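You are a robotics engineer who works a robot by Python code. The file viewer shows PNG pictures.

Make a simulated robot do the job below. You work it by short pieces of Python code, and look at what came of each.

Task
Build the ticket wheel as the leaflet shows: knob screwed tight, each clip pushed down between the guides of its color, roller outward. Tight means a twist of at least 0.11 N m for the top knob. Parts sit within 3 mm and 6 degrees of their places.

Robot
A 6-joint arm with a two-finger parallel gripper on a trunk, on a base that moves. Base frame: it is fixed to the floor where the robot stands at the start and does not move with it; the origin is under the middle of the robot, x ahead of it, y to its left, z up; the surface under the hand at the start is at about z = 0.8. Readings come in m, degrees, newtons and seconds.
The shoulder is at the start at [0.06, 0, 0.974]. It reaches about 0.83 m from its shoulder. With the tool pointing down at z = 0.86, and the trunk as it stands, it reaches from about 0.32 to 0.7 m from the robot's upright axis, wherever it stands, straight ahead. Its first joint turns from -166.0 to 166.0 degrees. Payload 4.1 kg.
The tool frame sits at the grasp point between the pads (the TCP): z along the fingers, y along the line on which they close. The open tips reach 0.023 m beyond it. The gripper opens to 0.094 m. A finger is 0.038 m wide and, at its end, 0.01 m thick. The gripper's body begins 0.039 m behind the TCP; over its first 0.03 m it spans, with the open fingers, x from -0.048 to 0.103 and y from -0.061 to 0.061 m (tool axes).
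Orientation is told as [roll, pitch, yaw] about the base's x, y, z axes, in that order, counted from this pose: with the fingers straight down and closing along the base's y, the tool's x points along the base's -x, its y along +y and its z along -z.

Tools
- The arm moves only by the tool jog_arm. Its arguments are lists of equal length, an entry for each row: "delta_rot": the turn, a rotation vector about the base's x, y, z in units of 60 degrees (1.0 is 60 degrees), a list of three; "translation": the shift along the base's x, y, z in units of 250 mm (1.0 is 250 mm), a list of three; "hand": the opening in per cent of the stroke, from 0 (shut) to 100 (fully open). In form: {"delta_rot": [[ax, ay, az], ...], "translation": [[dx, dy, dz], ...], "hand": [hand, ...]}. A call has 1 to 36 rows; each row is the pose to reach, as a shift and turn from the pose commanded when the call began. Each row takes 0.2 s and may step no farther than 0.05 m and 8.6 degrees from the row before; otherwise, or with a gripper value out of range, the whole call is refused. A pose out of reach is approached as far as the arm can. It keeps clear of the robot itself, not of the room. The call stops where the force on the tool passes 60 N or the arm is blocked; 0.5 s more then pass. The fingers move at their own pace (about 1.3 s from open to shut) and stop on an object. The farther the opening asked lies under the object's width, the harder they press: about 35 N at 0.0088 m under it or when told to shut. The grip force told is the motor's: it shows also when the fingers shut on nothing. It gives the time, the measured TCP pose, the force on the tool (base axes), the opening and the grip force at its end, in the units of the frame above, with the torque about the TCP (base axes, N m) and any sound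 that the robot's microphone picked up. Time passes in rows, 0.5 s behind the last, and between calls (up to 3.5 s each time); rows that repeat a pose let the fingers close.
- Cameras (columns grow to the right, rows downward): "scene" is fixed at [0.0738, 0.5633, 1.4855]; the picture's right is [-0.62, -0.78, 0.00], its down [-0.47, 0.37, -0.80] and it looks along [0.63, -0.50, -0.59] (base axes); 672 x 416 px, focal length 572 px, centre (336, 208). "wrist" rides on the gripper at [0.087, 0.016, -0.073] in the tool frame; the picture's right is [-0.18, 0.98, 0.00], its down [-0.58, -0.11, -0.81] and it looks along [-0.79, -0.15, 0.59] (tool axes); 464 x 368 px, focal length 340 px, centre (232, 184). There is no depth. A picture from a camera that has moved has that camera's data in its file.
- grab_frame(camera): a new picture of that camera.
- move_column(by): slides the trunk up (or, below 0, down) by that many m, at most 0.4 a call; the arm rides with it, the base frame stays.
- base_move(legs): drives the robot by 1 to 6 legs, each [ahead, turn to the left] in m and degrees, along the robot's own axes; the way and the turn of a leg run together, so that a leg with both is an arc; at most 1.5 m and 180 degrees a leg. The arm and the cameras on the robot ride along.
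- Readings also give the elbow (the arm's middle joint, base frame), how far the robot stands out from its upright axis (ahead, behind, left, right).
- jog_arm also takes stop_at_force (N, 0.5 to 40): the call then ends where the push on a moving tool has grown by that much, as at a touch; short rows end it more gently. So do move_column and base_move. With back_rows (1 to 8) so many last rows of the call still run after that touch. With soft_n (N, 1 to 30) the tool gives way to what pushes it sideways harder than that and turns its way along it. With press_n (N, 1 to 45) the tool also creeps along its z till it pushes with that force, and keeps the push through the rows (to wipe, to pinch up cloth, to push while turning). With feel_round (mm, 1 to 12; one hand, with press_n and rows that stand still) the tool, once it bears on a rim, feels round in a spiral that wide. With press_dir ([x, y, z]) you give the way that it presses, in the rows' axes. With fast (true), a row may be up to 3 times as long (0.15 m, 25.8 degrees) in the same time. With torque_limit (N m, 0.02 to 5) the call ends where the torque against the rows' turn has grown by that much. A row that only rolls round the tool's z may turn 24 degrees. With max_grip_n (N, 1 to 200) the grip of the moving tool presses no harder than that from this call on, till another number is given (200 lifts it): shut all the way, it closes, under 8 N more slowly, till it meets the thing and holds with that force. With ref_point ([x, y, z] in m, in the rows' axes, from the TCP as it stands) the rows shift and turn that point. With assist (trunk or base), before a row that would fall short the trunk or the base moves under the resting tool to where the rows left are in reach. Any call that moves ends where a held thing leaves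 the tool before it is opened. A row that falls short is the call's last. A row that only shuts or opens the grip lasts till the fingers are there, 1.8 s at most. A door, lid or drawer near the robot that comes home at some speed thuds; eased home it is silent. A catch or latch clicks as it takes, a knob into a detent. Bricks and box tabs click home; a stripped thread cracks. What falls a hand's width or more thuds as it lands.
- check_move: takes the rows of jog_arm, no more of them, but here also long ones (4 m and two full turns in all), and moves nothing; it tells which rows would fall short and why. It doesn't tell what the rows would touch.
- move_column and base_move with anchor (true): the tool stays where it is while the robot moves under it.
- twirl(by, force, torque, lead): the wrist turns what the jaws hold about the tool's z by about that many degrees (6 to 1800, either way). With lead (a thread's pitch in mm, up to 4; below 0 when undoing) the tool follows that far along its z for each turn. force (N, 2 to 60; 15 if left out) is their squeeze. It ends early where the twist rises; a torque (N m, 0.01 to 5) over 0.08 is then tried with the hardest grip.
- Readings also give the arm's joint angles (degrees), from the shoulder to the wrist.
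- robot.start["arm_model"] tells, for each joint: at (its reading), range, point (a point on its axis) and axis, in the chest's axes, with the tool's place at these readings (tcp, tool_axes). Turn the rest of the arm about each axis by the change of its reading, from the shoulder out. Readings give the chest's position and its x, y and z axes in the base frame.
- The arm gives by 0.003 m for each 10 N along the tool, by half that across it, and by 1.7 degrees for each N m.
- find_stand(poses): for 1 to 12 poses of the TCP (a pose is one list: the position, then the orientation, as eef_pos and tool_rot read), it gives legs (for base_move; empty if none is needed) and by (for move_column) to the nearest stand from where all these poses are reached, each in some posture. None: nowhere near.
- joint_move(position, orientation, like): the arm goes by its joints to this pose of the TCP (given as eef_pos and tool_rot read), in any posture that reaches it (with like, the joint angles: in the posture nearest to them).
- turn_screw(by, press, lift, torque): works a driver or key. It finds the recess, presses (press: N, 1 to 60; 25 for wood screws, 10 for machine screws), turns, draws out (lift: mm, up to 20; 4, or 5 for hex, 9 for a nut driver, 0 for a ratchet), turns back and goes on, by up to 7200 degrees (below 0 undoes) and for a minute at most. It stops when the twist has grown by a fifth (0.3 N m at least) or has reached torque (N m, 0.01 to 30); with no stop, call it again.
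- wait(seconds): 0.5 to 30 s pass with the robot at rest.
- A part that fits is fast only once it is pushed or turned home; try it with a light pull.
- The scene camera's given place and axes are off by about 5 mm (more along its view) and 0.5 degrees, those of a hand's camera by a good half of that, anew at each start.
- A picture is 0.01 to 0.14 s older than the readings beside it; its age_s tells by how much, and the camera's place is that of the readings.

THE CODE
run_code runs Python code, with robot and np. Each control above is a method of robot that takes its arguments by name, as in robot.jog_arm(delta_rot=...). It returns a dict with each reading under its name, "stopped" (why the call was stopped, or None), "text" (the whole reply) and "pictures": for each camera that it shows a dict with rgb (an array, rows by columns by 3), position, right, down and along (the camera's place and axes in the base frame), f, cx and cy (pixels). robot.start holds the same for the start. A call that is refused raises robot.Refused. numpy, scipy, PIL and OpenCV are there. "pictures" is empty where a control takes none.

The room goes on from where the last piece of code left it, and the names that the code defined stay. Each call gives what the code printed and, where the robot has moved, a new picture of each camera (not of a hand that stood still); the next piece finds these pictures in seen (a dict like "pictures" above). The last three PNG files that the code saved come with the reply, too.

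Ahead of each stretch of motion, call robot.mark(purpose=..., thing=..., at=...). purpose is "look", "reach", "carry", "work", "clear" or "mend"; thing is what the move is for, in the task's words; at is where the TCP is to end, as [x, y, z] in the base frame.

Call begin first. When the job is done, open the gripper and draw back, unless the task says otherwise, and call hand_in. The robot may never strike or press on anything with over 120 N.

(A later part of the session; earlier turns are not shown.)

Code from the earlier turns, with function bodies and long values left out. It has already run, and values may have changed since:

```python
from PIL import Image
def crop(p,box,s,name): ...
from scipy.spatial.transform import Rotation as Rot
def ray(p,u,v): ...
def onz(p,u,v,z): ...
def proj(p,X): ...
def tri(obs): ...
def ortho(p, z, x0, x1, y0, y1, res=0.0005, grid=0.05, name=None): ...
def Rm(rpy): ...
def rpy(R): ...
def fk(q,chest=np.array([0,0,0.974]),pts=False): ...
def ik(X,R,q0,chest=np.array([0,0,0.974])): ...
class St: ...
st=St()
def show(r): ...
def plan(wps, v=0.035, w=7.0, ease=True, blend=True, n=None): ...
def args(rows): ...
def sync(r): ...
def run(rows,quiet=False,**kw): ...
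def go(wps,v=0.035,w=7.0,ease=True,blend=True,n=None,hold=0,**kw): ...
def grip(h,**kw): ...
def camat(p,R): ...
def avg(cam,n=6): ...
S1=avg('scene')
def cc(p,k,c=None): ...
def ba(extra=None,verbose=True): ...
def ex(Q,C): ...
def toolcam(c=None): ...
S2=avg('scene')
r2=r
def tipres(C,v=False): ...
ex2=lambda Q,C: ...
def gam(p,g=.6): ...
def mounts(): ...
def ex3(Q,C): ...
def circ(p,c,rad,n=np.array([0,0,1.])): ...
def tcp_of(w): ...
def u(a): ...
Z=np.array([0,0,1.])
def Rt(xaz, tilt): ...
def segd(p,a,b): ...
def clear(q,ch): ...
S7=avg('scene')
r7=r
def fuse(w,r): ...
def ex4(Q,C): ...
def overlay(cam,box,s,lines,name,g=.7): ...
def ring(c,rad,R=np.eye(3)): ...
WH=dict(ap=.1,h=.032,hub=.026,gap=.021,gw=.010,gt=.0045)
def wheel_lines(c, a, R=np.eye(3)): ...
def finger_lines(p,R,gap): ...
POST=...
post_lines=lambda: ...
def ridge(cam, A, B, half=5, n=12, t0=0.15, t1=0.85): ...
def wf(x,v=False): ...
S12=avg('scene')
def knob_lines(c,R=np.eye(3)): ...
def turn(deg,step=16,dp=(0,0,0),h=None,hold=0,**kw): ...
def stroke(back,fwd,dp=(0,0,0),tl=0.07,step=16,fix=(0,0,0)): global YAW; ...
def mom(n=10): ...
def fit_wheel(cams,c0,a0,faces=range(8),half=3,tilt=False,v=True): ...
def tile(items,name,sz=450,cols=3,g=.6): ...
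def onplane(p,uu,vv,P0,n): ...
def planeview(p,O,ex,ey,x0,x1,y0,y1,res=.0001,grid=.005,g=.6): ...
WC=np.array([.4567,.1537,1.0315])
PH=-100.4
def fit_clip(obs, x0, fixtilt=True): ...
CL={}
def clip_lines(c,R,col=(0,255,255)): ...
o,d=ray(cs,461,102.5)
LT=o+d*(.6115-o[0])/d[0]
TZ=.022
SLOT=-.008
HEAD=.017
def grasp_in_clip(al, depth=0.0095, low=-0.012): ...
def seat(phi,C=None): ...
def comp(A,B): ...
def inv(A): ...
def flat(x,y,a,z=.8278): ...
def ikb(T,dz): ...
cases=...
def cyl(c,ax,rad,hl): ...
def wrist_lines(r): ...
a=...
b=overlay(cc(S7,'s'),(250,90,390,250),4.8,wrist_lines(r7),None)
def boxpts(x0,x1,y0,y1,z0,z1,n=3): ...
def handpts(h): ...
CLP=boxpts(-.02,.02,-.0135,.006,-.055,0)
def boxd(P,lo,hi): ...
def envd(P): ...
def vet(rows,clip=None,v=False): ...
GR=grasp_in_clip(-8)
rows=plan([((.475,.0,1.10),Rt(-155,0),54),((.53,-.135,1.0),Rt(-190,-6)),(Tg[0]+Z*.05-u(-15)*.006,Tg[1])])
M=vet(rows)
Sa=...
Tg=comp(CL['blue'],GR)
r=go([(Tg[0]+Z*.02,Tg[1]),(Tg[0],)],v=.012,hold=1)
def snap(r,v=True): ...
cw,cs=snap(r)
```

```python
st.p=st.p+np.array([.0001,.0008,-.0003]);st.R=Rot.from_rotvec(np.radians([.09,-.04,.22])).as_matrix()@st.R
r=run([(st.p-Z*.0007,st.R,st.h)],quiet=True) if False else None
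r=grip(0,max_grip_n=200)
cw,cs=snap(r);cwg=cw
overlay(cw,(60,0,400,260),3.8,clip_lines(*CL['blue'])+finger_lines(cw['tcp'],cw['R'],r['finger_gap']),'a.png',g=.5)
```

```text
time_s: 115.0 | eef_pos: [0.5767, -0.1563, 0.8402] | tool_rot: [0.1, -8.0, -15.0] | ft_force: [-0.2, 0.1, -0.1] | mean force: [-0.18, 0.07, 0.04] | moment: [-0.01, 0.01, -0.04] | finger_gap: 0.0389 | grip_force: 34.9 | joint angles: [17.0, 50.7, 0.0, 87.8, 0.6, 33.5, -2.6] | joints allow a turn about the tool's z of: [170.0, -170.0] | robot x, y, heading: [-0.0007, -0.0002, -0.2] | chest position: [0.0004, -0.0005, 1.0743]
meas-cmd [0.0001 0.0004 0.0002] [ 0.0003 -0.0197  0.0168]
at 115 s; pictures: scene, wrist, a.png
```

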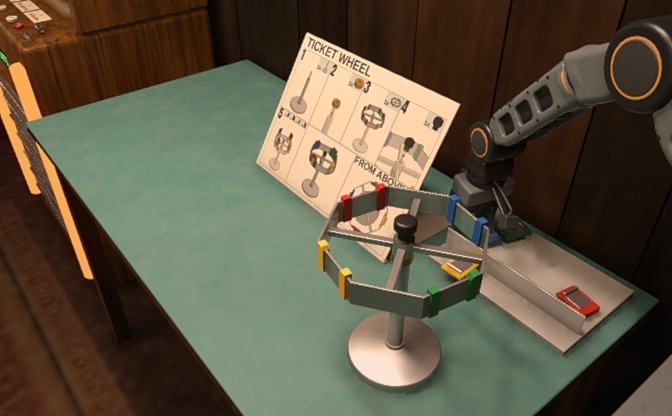

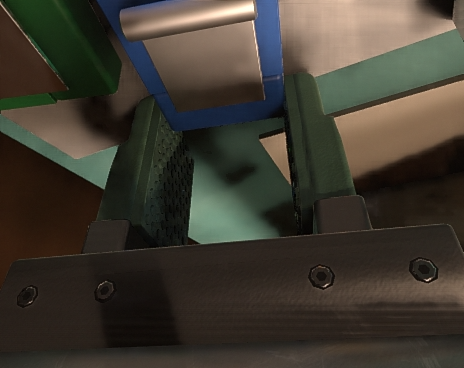

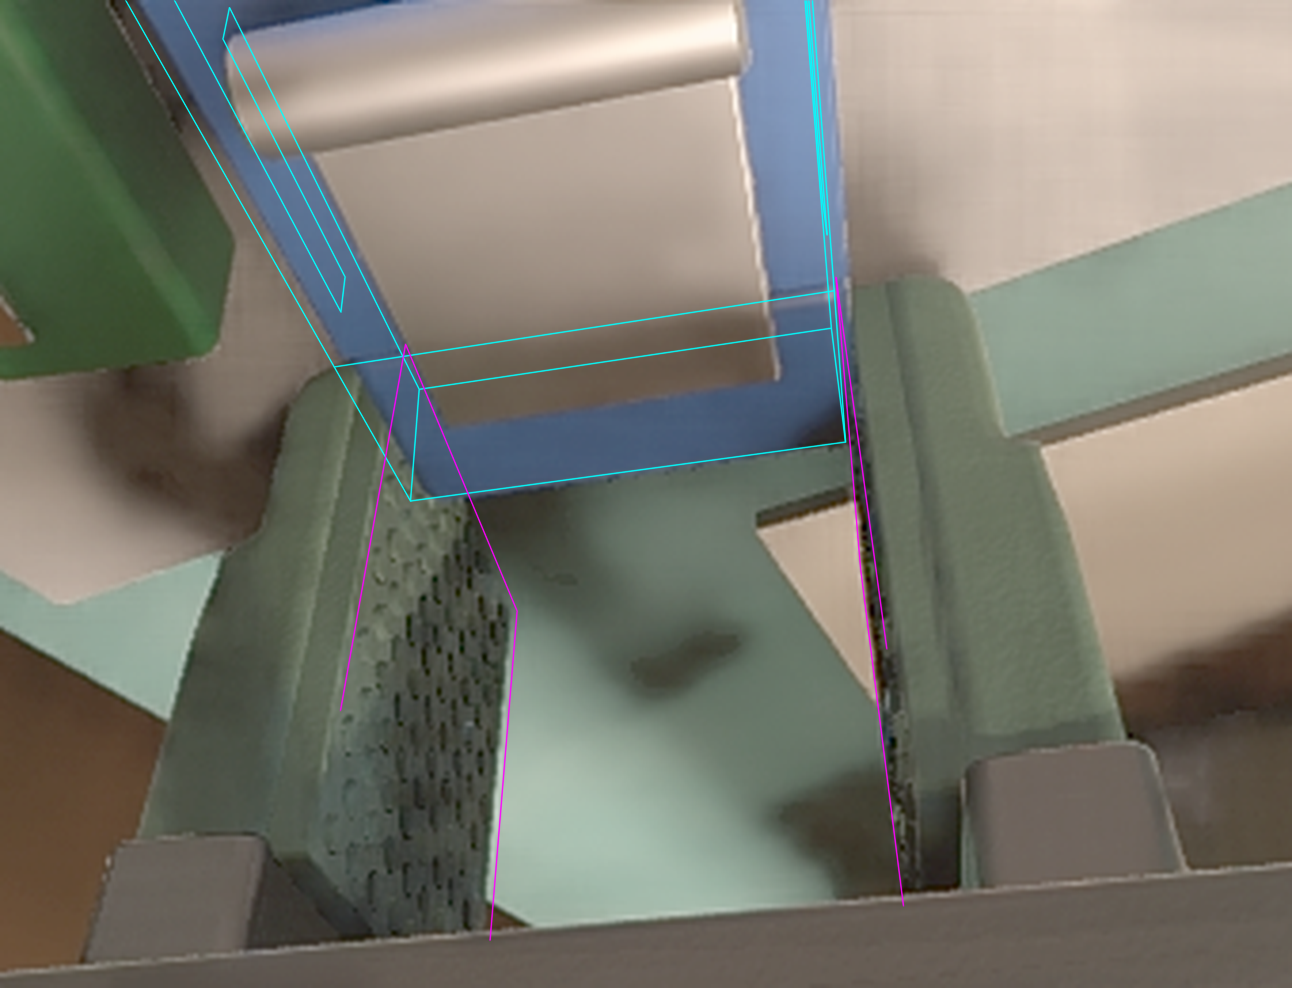

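```python
def slerp(A,B,f): return Rot.from_rotvec(Rot.from_matrix(B@A.T).as_rotvec()*f).as_matrix()@A
x=fit_wheel([(cs,range(8),2.5)],WC,PH);PH=x[3]
IH=inv(GR)
def tool_for(phi,up,out=0,side=0):
    c,R=seat(phi);return comp((c+Z*up+u(phi)*out+u(phi+90)*side,R),inv(IH))
Tp=tool_for(PH,.047,.002)
R_=st.R
rows=plan([(st.p+Z*.04-u(-15)*.006,),((.51,-.14,.975),slerp(R_,Tp[1],.25)),((.44,-.03,1.095),slerp(R_,Tp[1],.85)),(Tp[0]+Z*.012+u(PH)*.006,Tp[1]),(Tp[0],)],w=7.5);M=vet(rows,IH)
if all(v[0]>.005 or v[1]<3 or v[1]>len(rows)-5 for v in M.values()):
    robot.mark(purpose='carry',thing='blue clip to the blue guides',at=tool_for(PH,0)[0].tolist())
    r=run(rows+rows[-1:]);cw,cs=snap(r)
    def both(cw,cs,box=(400,130,530,270),s=7,wb=(0,0,464,260)):
        L=clip_lines(*comp((cw['tcp'],cw['R']),IH))+[(l,(255,255,0)) for l in wheel_lines(WC-Z*.034,PH)[:10]]
        overlay(cw,wb,2.9,L,'a.png',g=.6);Image.fromarray(np.hstack([overlay(cs,box,s*.75,[],None,g=.6),overlay(cs,box,s*.75,L,None,g=.6)])).save('b.png')
    WH.update(ap=.0995,h=.034,gap=.0207,gt=.0055,hub=.0315)
    both(cw,cs)
```

```text
wheel [   0.4555    0.1552    1.0337 -100.2755] [ 0.0077 -0.2359] n 51 med 0.10011822283333344
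rows 20 ikerr 0 qmin [  17.    18.4    0.    88.7    0.7   31.1 -147.7] qmax [ 33.3  49.1   0.  124.   84.4 103.5  -2.6] maxstep [ 3.6  5.9  0.   6.1 13.   6.3 17.2] 
 near {('hand', 'tray'): (0.012, 0), ('clip', 'tray'): (0.011, 0), ('clip', 'wheel'): (0.0, 18)}
time_s: 119.6 | eef_pos: [0.435, 0.0338, 1.1028] | tool_rot: [179.1, -82.0, -99.7] | ft_force: [-0.5, -0.3, 0.1] | moment: [0.0, 0.0, -0.02] | finger_gap: 0.0389 | grip_force: 34.9 | joint angles: [21.9, 24.1, 0.0, 123.8, 84.6, 102.9, -147.6] | joints allow a turn about the tool's z of: [320.0, -20.0] | robot x, y, heading: [-0.0007, -0.0002, -0.2] | chest position: [0.0003, -0.0004, 1.0743]
meas-cmd [ 0.0002 -0.0002  0.0002] [ 0.066   0.1604 -0.2324]
at 120 s; pictures: scene, wrist, a.png, b.png
```

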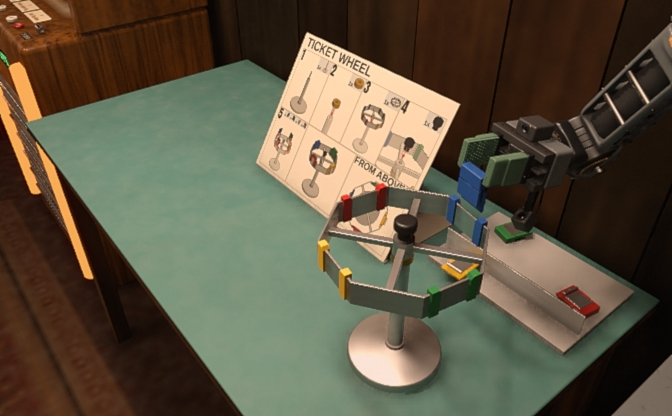

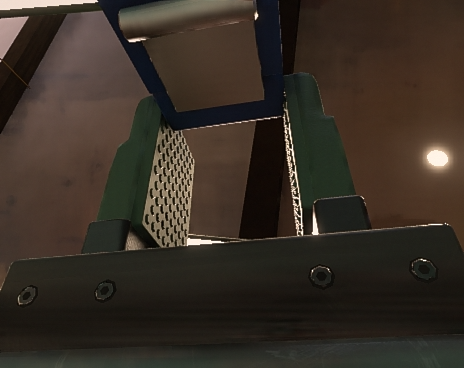

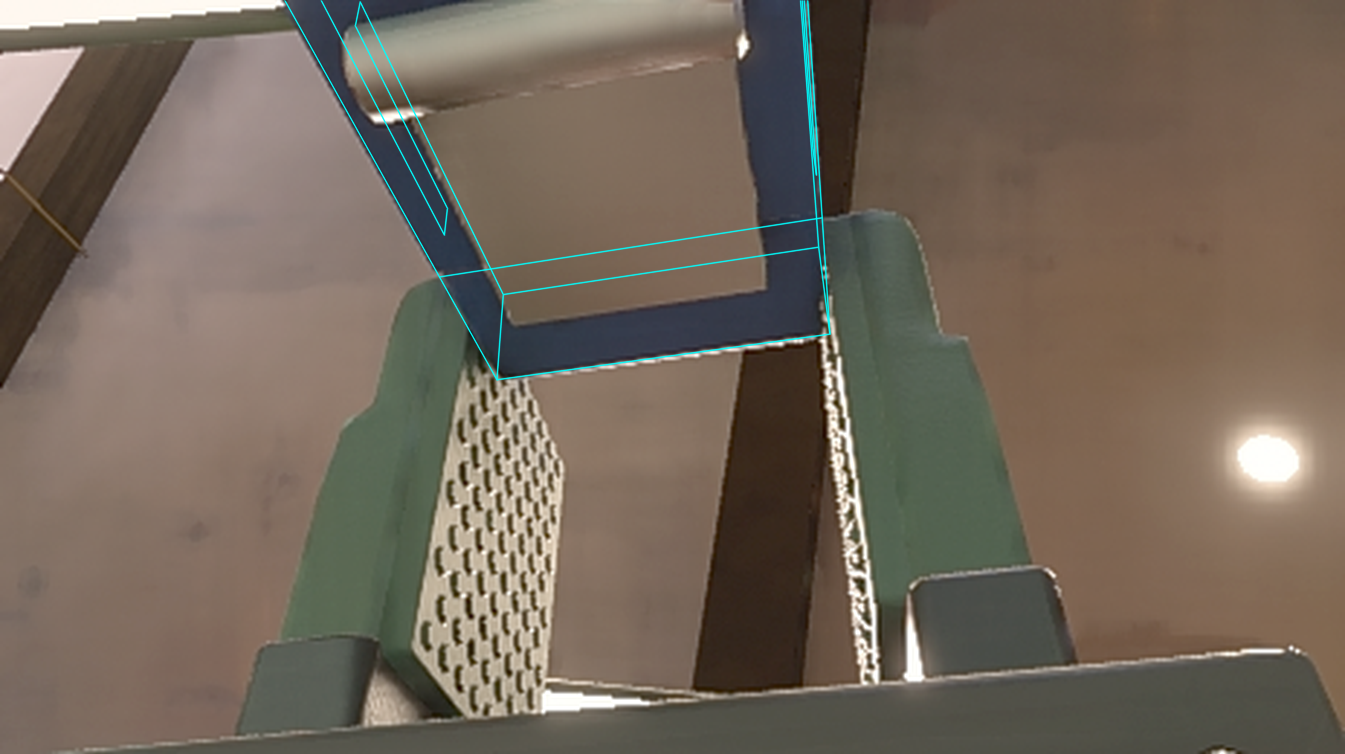

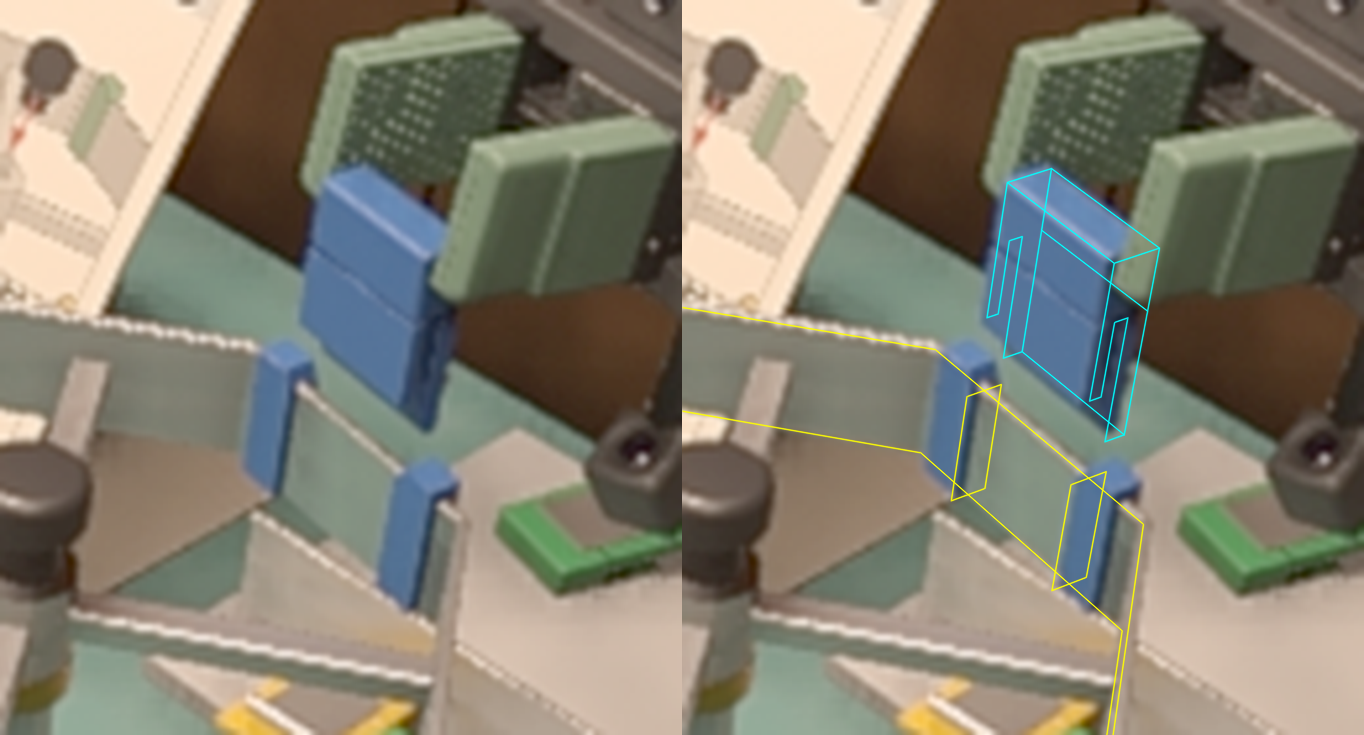

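```python
def sideview(cs,phi,name=None,y1=.075):
    O=WC+u(phi)*.0995+u(phi-90)*.02
    a=planeview(cs,O,u(phi),Z,-.03,.03,-.04,y1,res=.00012,g=.55)
    O=WC+u(phi)*(.0995-.0055)
    b=planeview(cs,O,u(phi-90),Z,-.045,.045,-.04,y1,res=.00012,g=.55)
    im=np.hstack([a,b])
    if name: Image.fromarray(im).save(name)
sideview(cc(avg('scene',16),'s'),PH,'a.png')
```

```text
at 120 s; pictures: a.png
```

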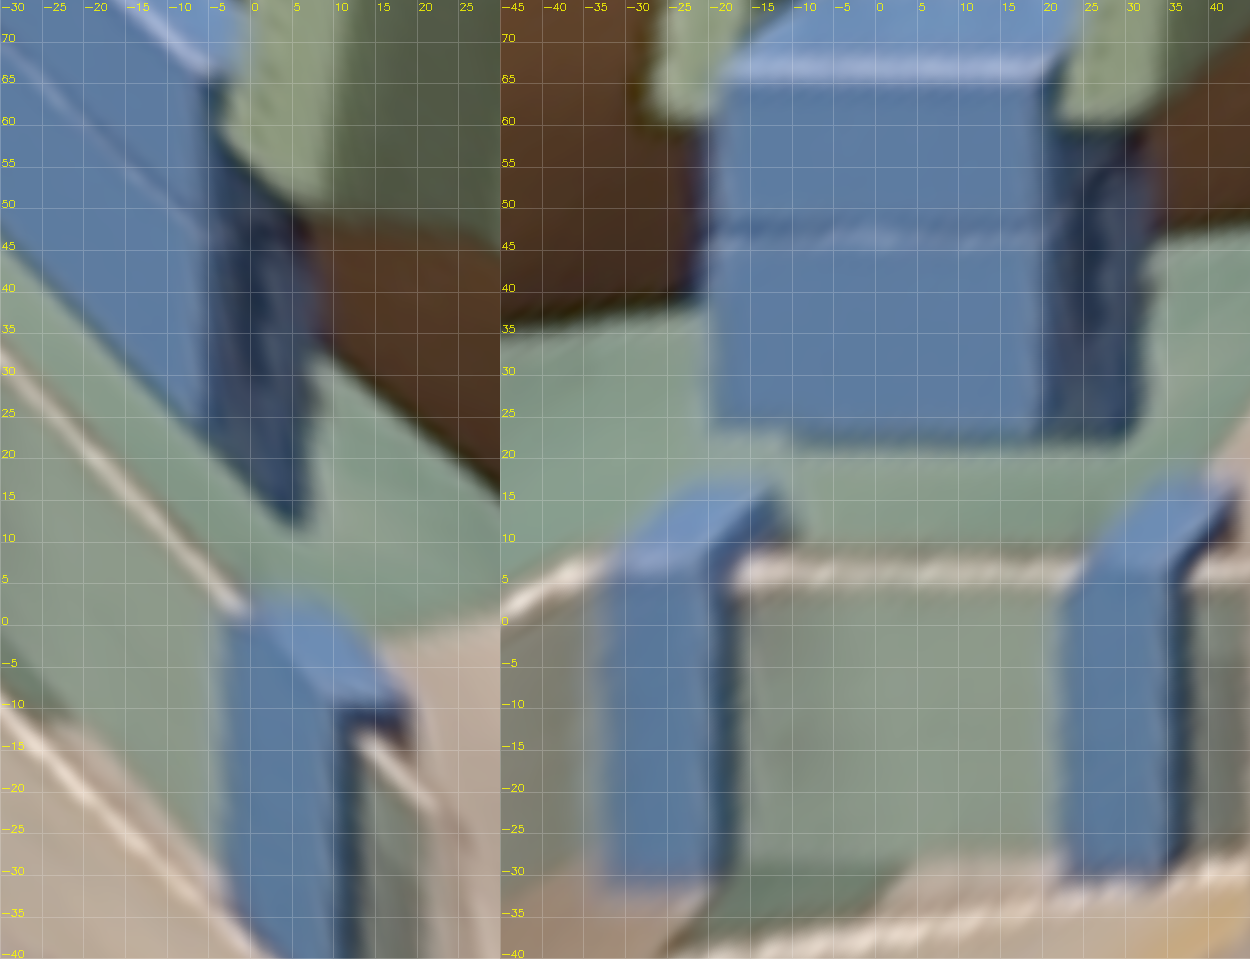

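```python
r=go([tool_for(PH,.028,.0024),tool_for(PH,.012,.002)],v=.005,stop_at_force=5,hold=2)
cw,cs=snap(r);sideview(cs,PH,'b.png',y1=.06)
crop(gam(cw),(0,0,464,260),2.9,'a.png')
```

```text
time_s: 122.2 | eef_pos: [0.4352, 0.0339, 1.0687] | tool_rot: [178.9, -82.0, -99.4] | ft_force: [-1.2, 0.1, -0.2] | mean force: [0.06, -0.34, -0.07] | moment: [-0.03, -0.01, 0.01] | finger_gap: 0.0389 | grip_force: 35.0 | joint angles: [22.0, 29.5, 0.0, 123.5, 83.4, 102.3, -152.8] | joints allow a turn about the tool's z of: [320.0, -20.0] | robot x, y, heading: [-0.0007, -0.0002, -0.2] | chest position: [0.0004, -0.0005, 1.0743]
meas-cmd [ 0.0011 -0.      0.0012] [ 0.0583  0.1593 -0.2107]
at 122 s; pictures: scene, wrist, b.png, a.png
```

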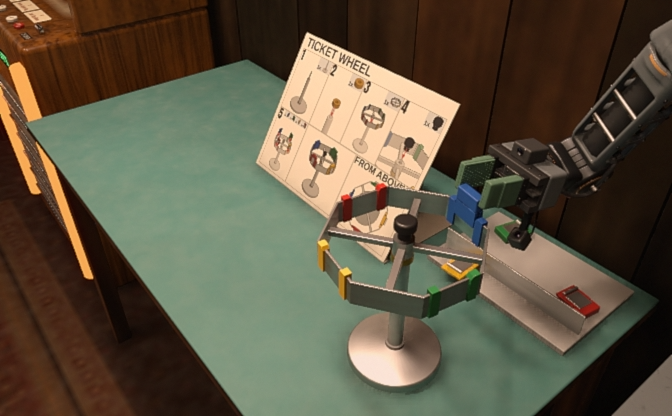

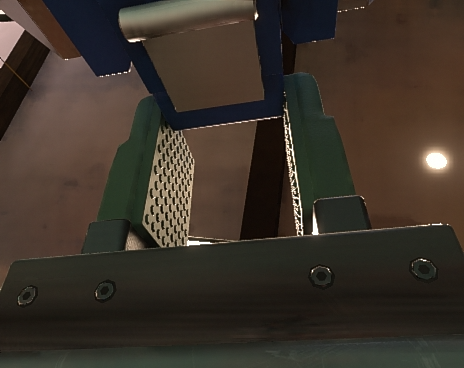

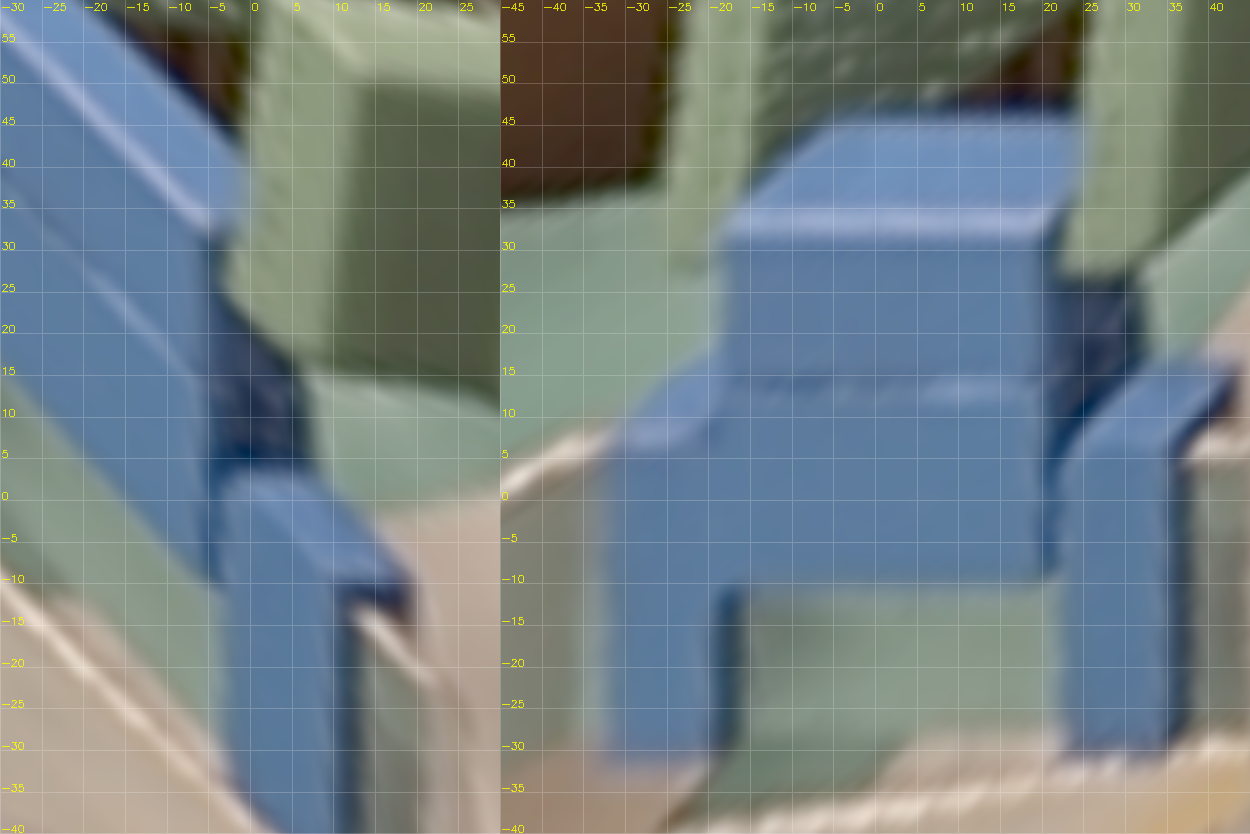

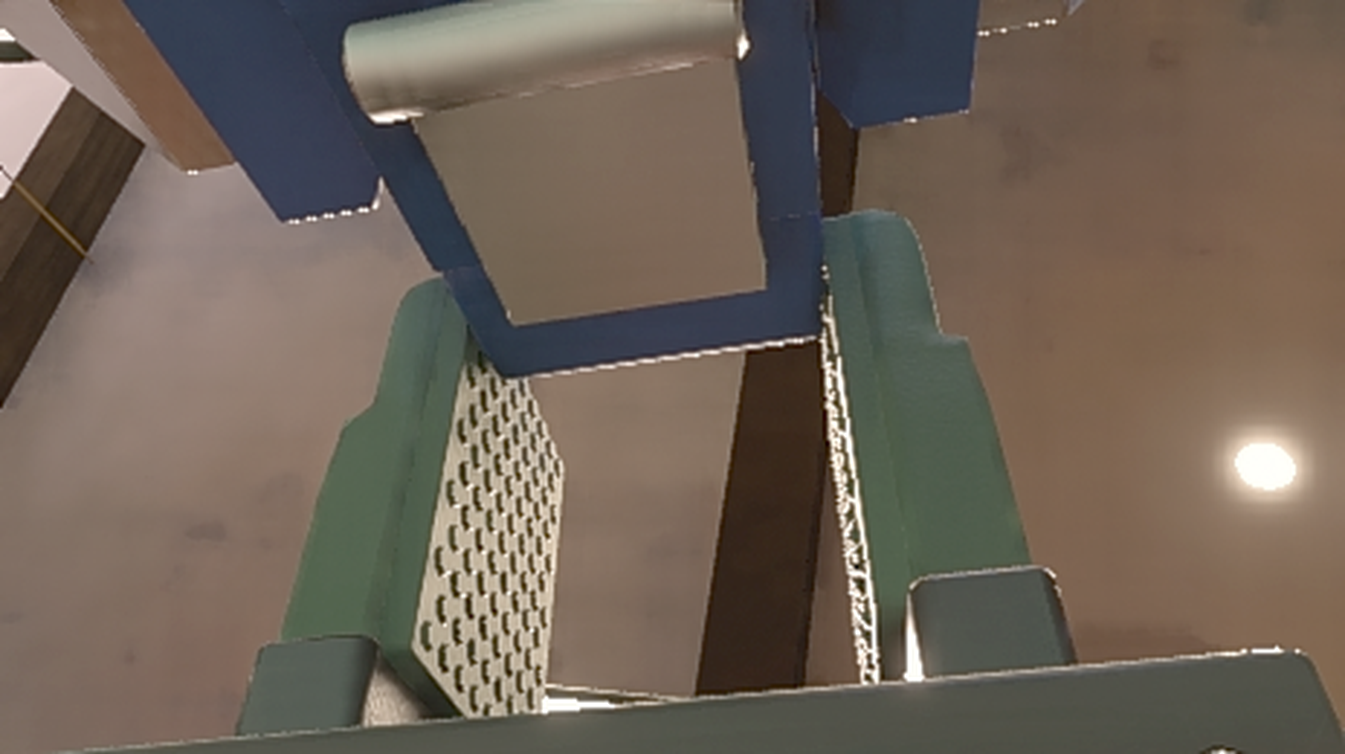

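```python
robot.mark(purpose='work',thing='blue clip, push it home',at=tool_for(PH,0,.002)[0].tolist())
r=go([tool_for(PH,-.005,.002)],v=.003,stop_at_force=10,hold=2)
print(tool_for(PH,0,.002)[0])
cw,cs=snap(r);sideview(cs,PH,'b.png',y1=.06)
crop(gam(cw),(0,0,464,260),2.9,'a.png')
```

```text
time_s: 124.4 | eef_pos: [0.4356, 0.034, 1.0517] | tool_rot: [179.4, -81.6, -99.7] | ft_force: [-1.5, -2.6, 5.3] | mean force: [-1.22, -1.98, 5.77] | moment: [0.09, 0.0, 0.09] | finger_gap: 0.0389 | grip_force: 35.2 | joint angles: [22.0, 32.5, 0.0, 123.0, 82.9, 102.4, -155.2] | joints allow a turn about the tool's z of: [320.0, -10.0] | robot x, y, heading: [-0.0007, -0.0002, -0.2] | chest position: [0.0, -0.0007, 1.0744]
[0.4349 0.0337 1.0561]
meas-cmd [0.     0.0001 0.0017] [ 0.3645 -0.0097 -0.0204]
at 124 s; pictures: scene, wrist, b.png, a.png
```

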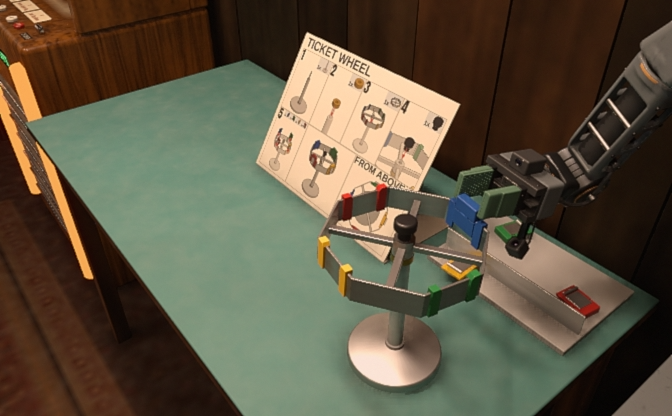

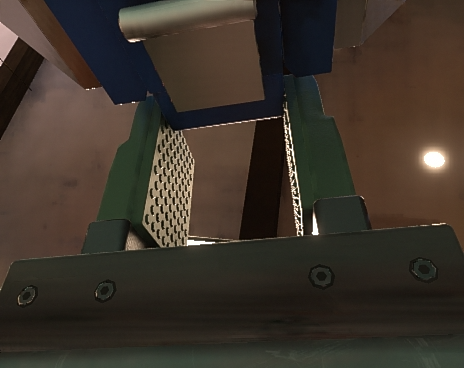

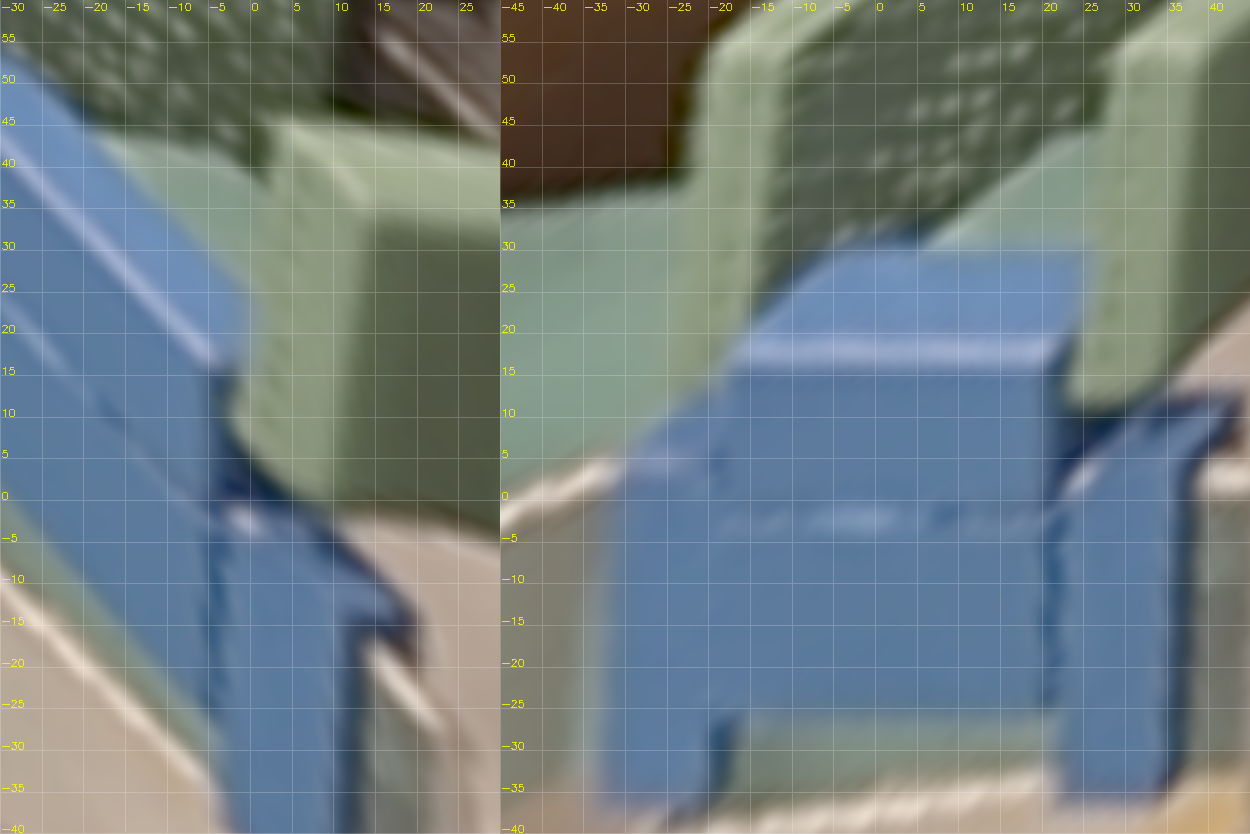

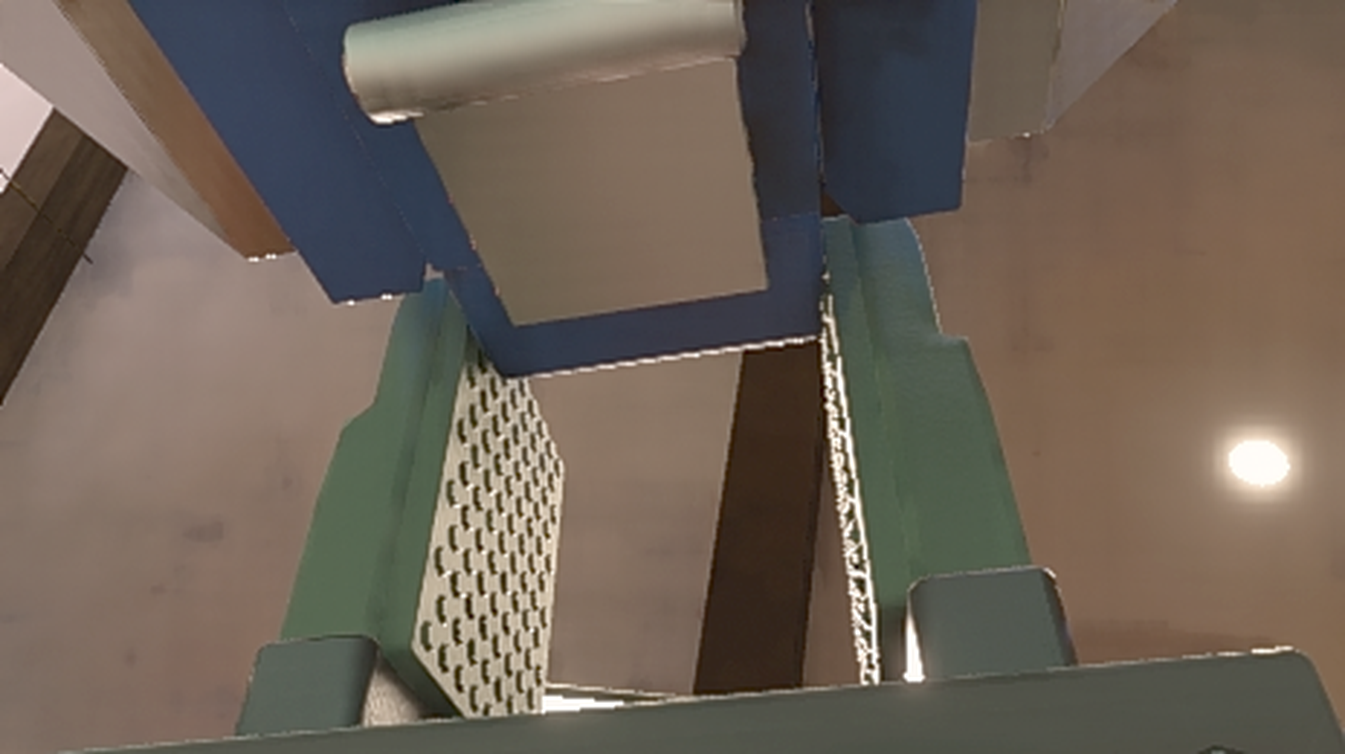

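```python
print(r['text'])
def edge_pose(uvL,uvR,width):
    # a segment along tool y of known width: its middle in clip axes of the nominal in-hand pose
    T=toolcam();o,a=ray(T,*uvL);o,b=ray(T,*uvR);s=np.linalg.lstsq(np.stack([-a,b],1),np.array([0,width,0]),rcond=None)[0]
    m=o+(a*s[0]+b*s[1])/2;return IH[1].T@(m-IH[0])*1000
k=2.9
for w in(.066,.067): print('guide tops',edge_pose((333/k,303/k),(961/k,210/k),w),' before',edge_pose((282/k,221/k),(970/k,109/k),w))
for w in(.039,.04): print('head line',edge_pose((441/k,271/k),(820/k,213/k),w))
print('rim top corners',edge_pose((247/k,258/k),(1047/k,132/k),.0837),edge_pose((186/k,171/k),(1068/k,18/k),.0837))
x=fit_wheel([(cs,(1,2,4,5,6),3.5)],WC,PH,tilt=True)
tile([(S12,(340,300,450,410)),(cs,(340,300,450,410))],'a.png',sz=660,cols=2)
d=np.abs(cs['rgb'].astype(int)-Sa['rgb']).astype(np.uint8);crop(np.clip(d*4,0,255).astype(np.uint8),(300,170,500,400),4,'b.png')
```

```text
time_s: 124.4
eef_pos: [0.4356, 0.034, 1.0517]
tool_rot: [179.4, -81.6, -99.7]
ft_force: [-1.5, -2.6, 5.3]
mean force: [-1.22, -1.98, 5.77]
moment: [0.09, 0.0, 0.09]
finger_gap: 0.0389
grip_force: 35.2
joint angles: [22.0, 32.5, 0.0, 123.0, 82.9, 102.4, -155.2]
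elbow: [0.2424, -0.0725, 1.3175]
joints allow a turn about the tool's z of: [320.0, -10.0]
trunk travel left (down, up): [-0.504, 0.086]
robot x, y, heading: [-0.0007, -0.0002, -0.2]
stands out: [0.476, 0.255, 0.276, 0.268]
chest position: [0.0, -0.0007, 1.0744]
chest axes: [[1.0, -0.0002, 0.0004], [0.0002, 1.0, 0.0002], [-0.0004, -0.0002, 1.0]]
guide tops [  0.4306   0.3204 -16.741 ]  before [  0.5806  -0.6006 -27.7748]
guide tops [  0.188   -0.7912 -15.6195]  before [  0.3403  -1.7262 -26.8204]
head line [  0.2845   0.6346 -19.3614]
head line [ -0.1298  -1.2386 -17.5306]
rim top corners [  0.2329  -4.7726 -20.0992] [  0.4769  -5.4043 -31.563 ]
wheel [   0.4574    0.1522    1.0315 -100.4668] [ 2.3775 -0.8068] n 29 med 0.0732028245842158
at 124 s; pictures: a.png, b.png
```

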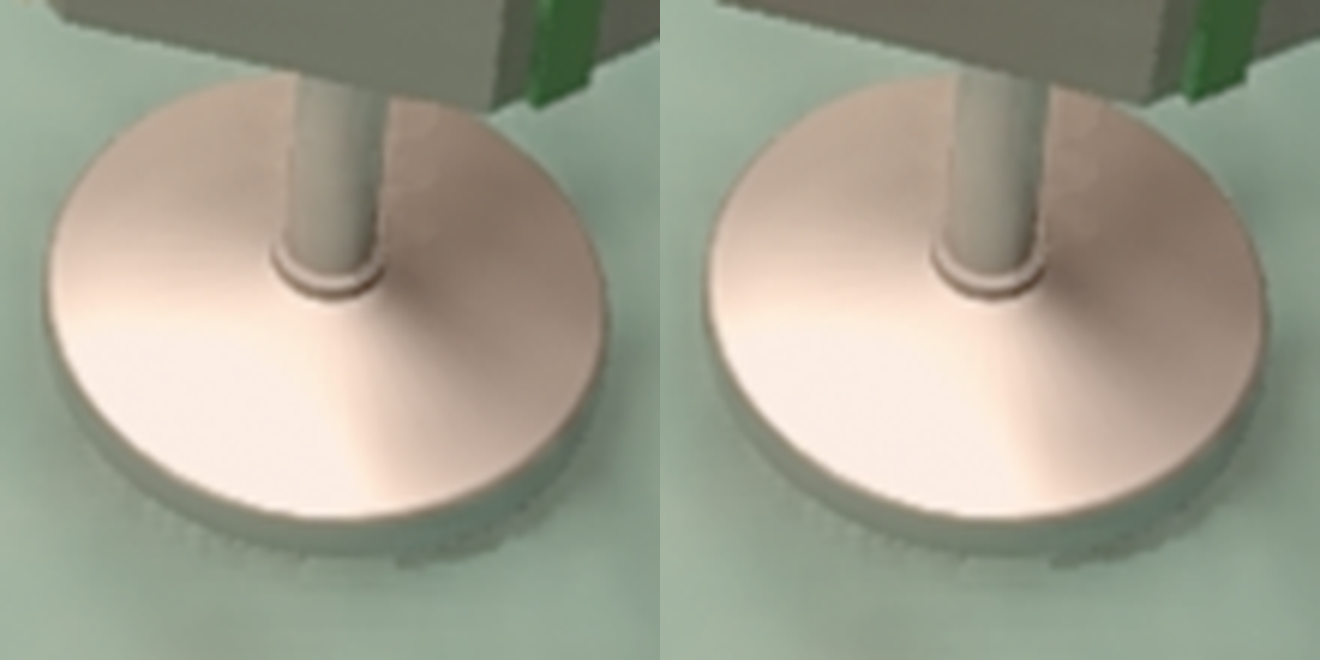

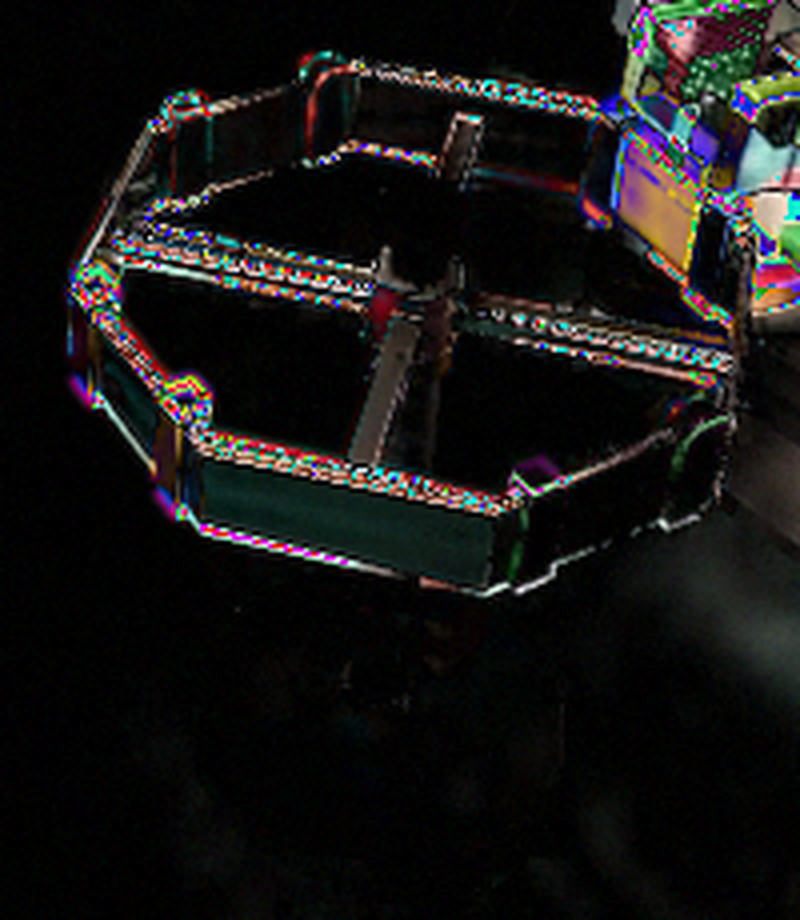

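```python
cwA=cw
r=go([tool_for(PH,-.007,.0026)],n=3,stop_at_force=7,hold=2)
cw,cs=snap(r)
Image.fromarray(np.vstack([overlay(c,(60,20,400,140),3.9,[],None,g=.5) for c in(cwA,cw)])).save('a.png')
x=fit_wheel([(cs,(1,2,4,5,6),4)],WC,PH,tilt=True)
```

```text
time_s: 125.6 | eef_pos: [0.4348, 0.0331, 1.0508] | tool_rot: [179.6, -81.3, -100.0] | ft_force: [0.4, 0.4, 10.5] | mean force: [0.08, -0.07, 10.11] | moment: [0.27, 0.01, 0.02] | finger_gap: 0.0389 | grip_force: 34.4 | joint angles: [22.0, 32.7, 0.0, 123.0, 83.0, 102.7, -155.5] | joints allow a turn about the tool's z of: [320.0, -10.0] | robot x, y, heading: [-0.0007, -0.0002, -0.2] | chest position: [0.0, -0.0005, 1.0744]
meas-cmd [0.     0.0004 0.002 ] [ 0.7134 -0.0668 -0.1041]
wheel [  0.4589   0.1529   1.0315 -99.3777] [ 3.4376 -1.9795] n 30 med 0.0673777668977183
at 126 s; pictures: scene, wrist, a.png
```

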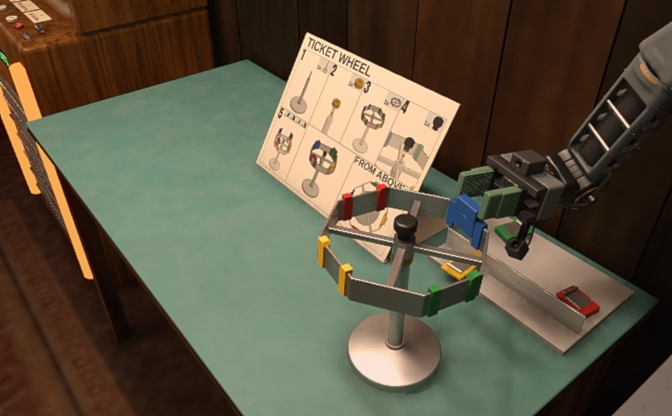

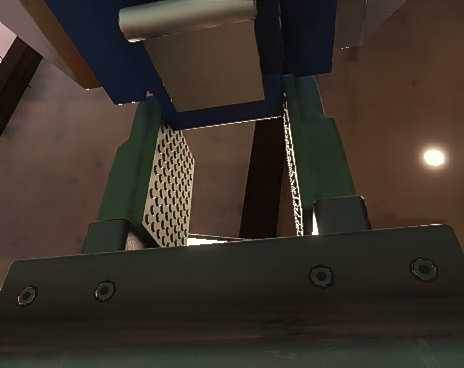

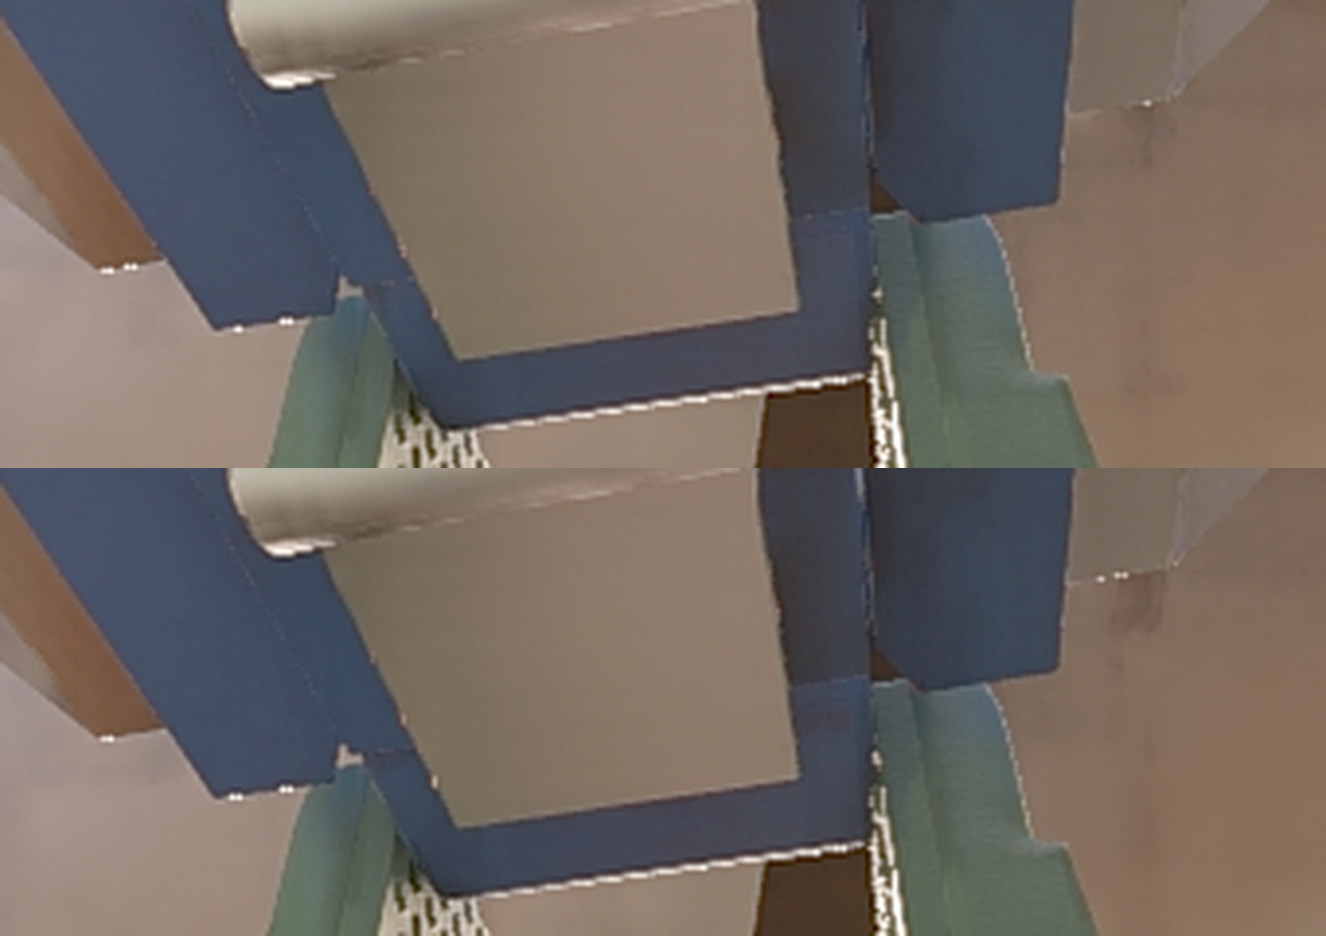

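```python
robot.mark(purpose='work',thing='blue clip, light pull to check',at=tool_for(PH,.003,.002)[0].tolist())
r=go([tool_for(PH,.0035,.0015)],v=.004,hold=2)
cw,cs=snap(r)
Image.fromarray(np.vstack([overlay(c,(60,20,400,140),3.9,[],None,g=.5) for c in(cwA,cw)])).save('a.png')
x=fit_wheel([(cs,(1,2,4,5,6),4)],WC,PH,tilt=True)
```

```text
time_s: 127.1 | eef_pos: [0.4363, 0.0335, 1.0594] | tool_rot: [179.0, -82.0, -99.5] | ft_force: [0.0, -0.3, -0.2] | mean force: [-0.48, 0.0, -0.11] | moment: [0.0, -0.02, 0.0] | finger_gap: 0.0389 | grip_force: 34.7 | joint angles: [21.9, 31.1, 0.0, 123.3, 83.2, 102.1, -154.2] | joints allow a turn about the tool's z of: [320.0, -10.0] | robot x, y, heading: [-0.0007, -0.0002, -0.2] | chest position: [0.0004, -0.0005, 1.0743]
meas-cmd [0.0016 0.0004 0.0003] [ 0.0647  0.1471 -0.1841]
wheel [  0.4589   0.1549   1.0315 -98.8284] [ 0.6962 -1.7853] n 33 med 0.11457029582503611
at 127 s; pictures: scene, wrist, a.png
```

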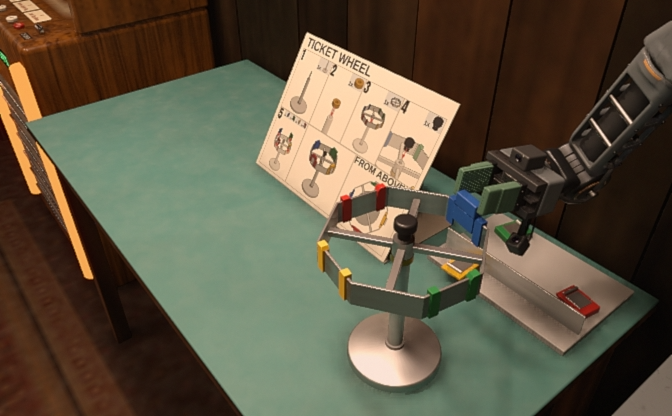

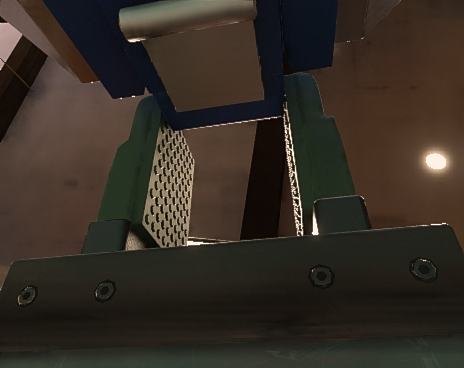

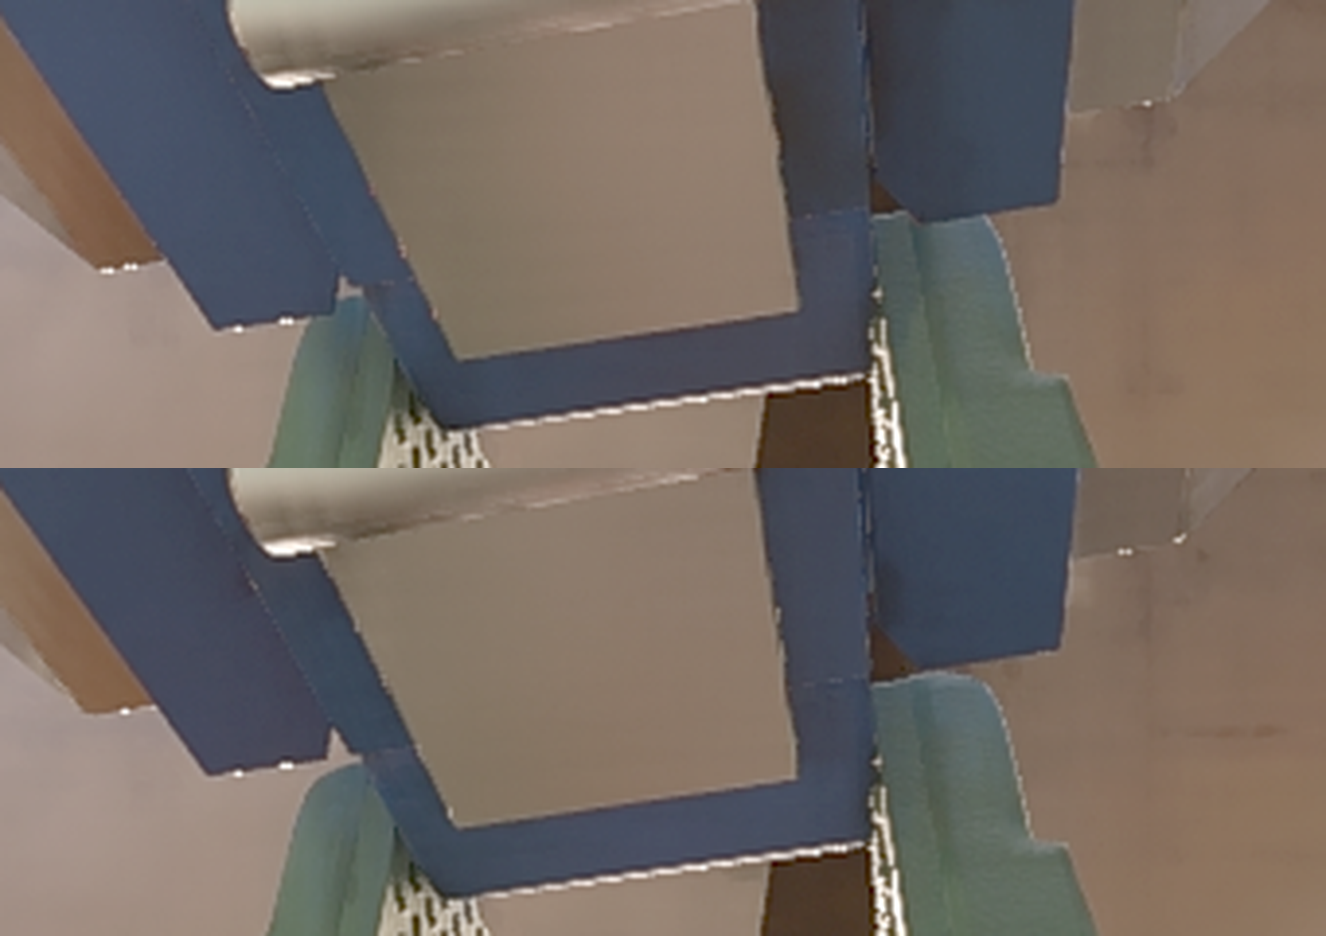

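```python
def tilted(phi,deg,extra=0,out=.0018):
    p,R=tool_for(phi,UP0,out);Q=Rot.from_rotvec(u(phi+90)*np.radians(deg)).as_matrix();O=np.r_[WC[:2],1.016]
    return O+Q@(p-O)-Z*extra,Q@R
UP0=.0013;st.p=st.p+np.array([.0006,0,.0002])
robot.mark(purpose='work',thing='blue clip, push it home',at=tool_for(PH,0,.002)[0].tolist())
r=go([tilted(PH,0),tilted(PH,2.5),tilted(PH,2.9,.0042)],v=.0025,stop_at_force=20,hold=2)
cw,cs=snap(r);print(r['text'][-300:])
Image.fromarray(np.vstack([overlay(c,(60,20,400,140),3.9,[],None,g=.5) for c in(cwA,cw)])).save('a.png')
d=np.abs(cs['rgb'].astype(int)-Sa['rgb']);crop(np.clip(d*4,0,255).astype(np.uint8),(300,170,500,400),4,'b.png')
```

```text
time_s: 129.3 | eef_pos: [0.434, 0.0321, 1.0511] | tool_rot: [179.3, -78.4, -99.7] | ft_force: [-1.1, -1.9, 9.6] | mean force: [-0.63, -2.17, 10.22] | moment: [0.16, 0.1, 0.06] | finger_gap: 0.0389 | grip_force: 34.7 | joint angles: [22.0, 34.4, 0.0, 122.8, 83.9, 105.1, -156.6] | joints allow a turn about the tool's z of: [330.0, -10.0] | robot x, y, heading: [-0.0007, -0.0002, -0.2] | chest position: [-0.0001, -0.0007, 1.0744]
meas-cmd [0.     0.0004 0.0046] [ 0.6859 -0.0025 -0.1135]
n about the tool's z of: [330.0, -10.0]
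trunk travel left (down, up): [-0.504, 0.086]
robot x, y, heading: [-0.0007, -0.0002, -0.2]
stands out: [0.476, 0.255, 0.276, 0.268]
chest position: [-0.0001, -0.0007, 1.0744]
chest axes: [[1.0, -0.0002, 0.0005], [0.0002, 1.0, 0.0003], [-0.0005, -0.0003, 1.0]]
at 129 s; pictures: scene, wrist, a.png, b.png
```

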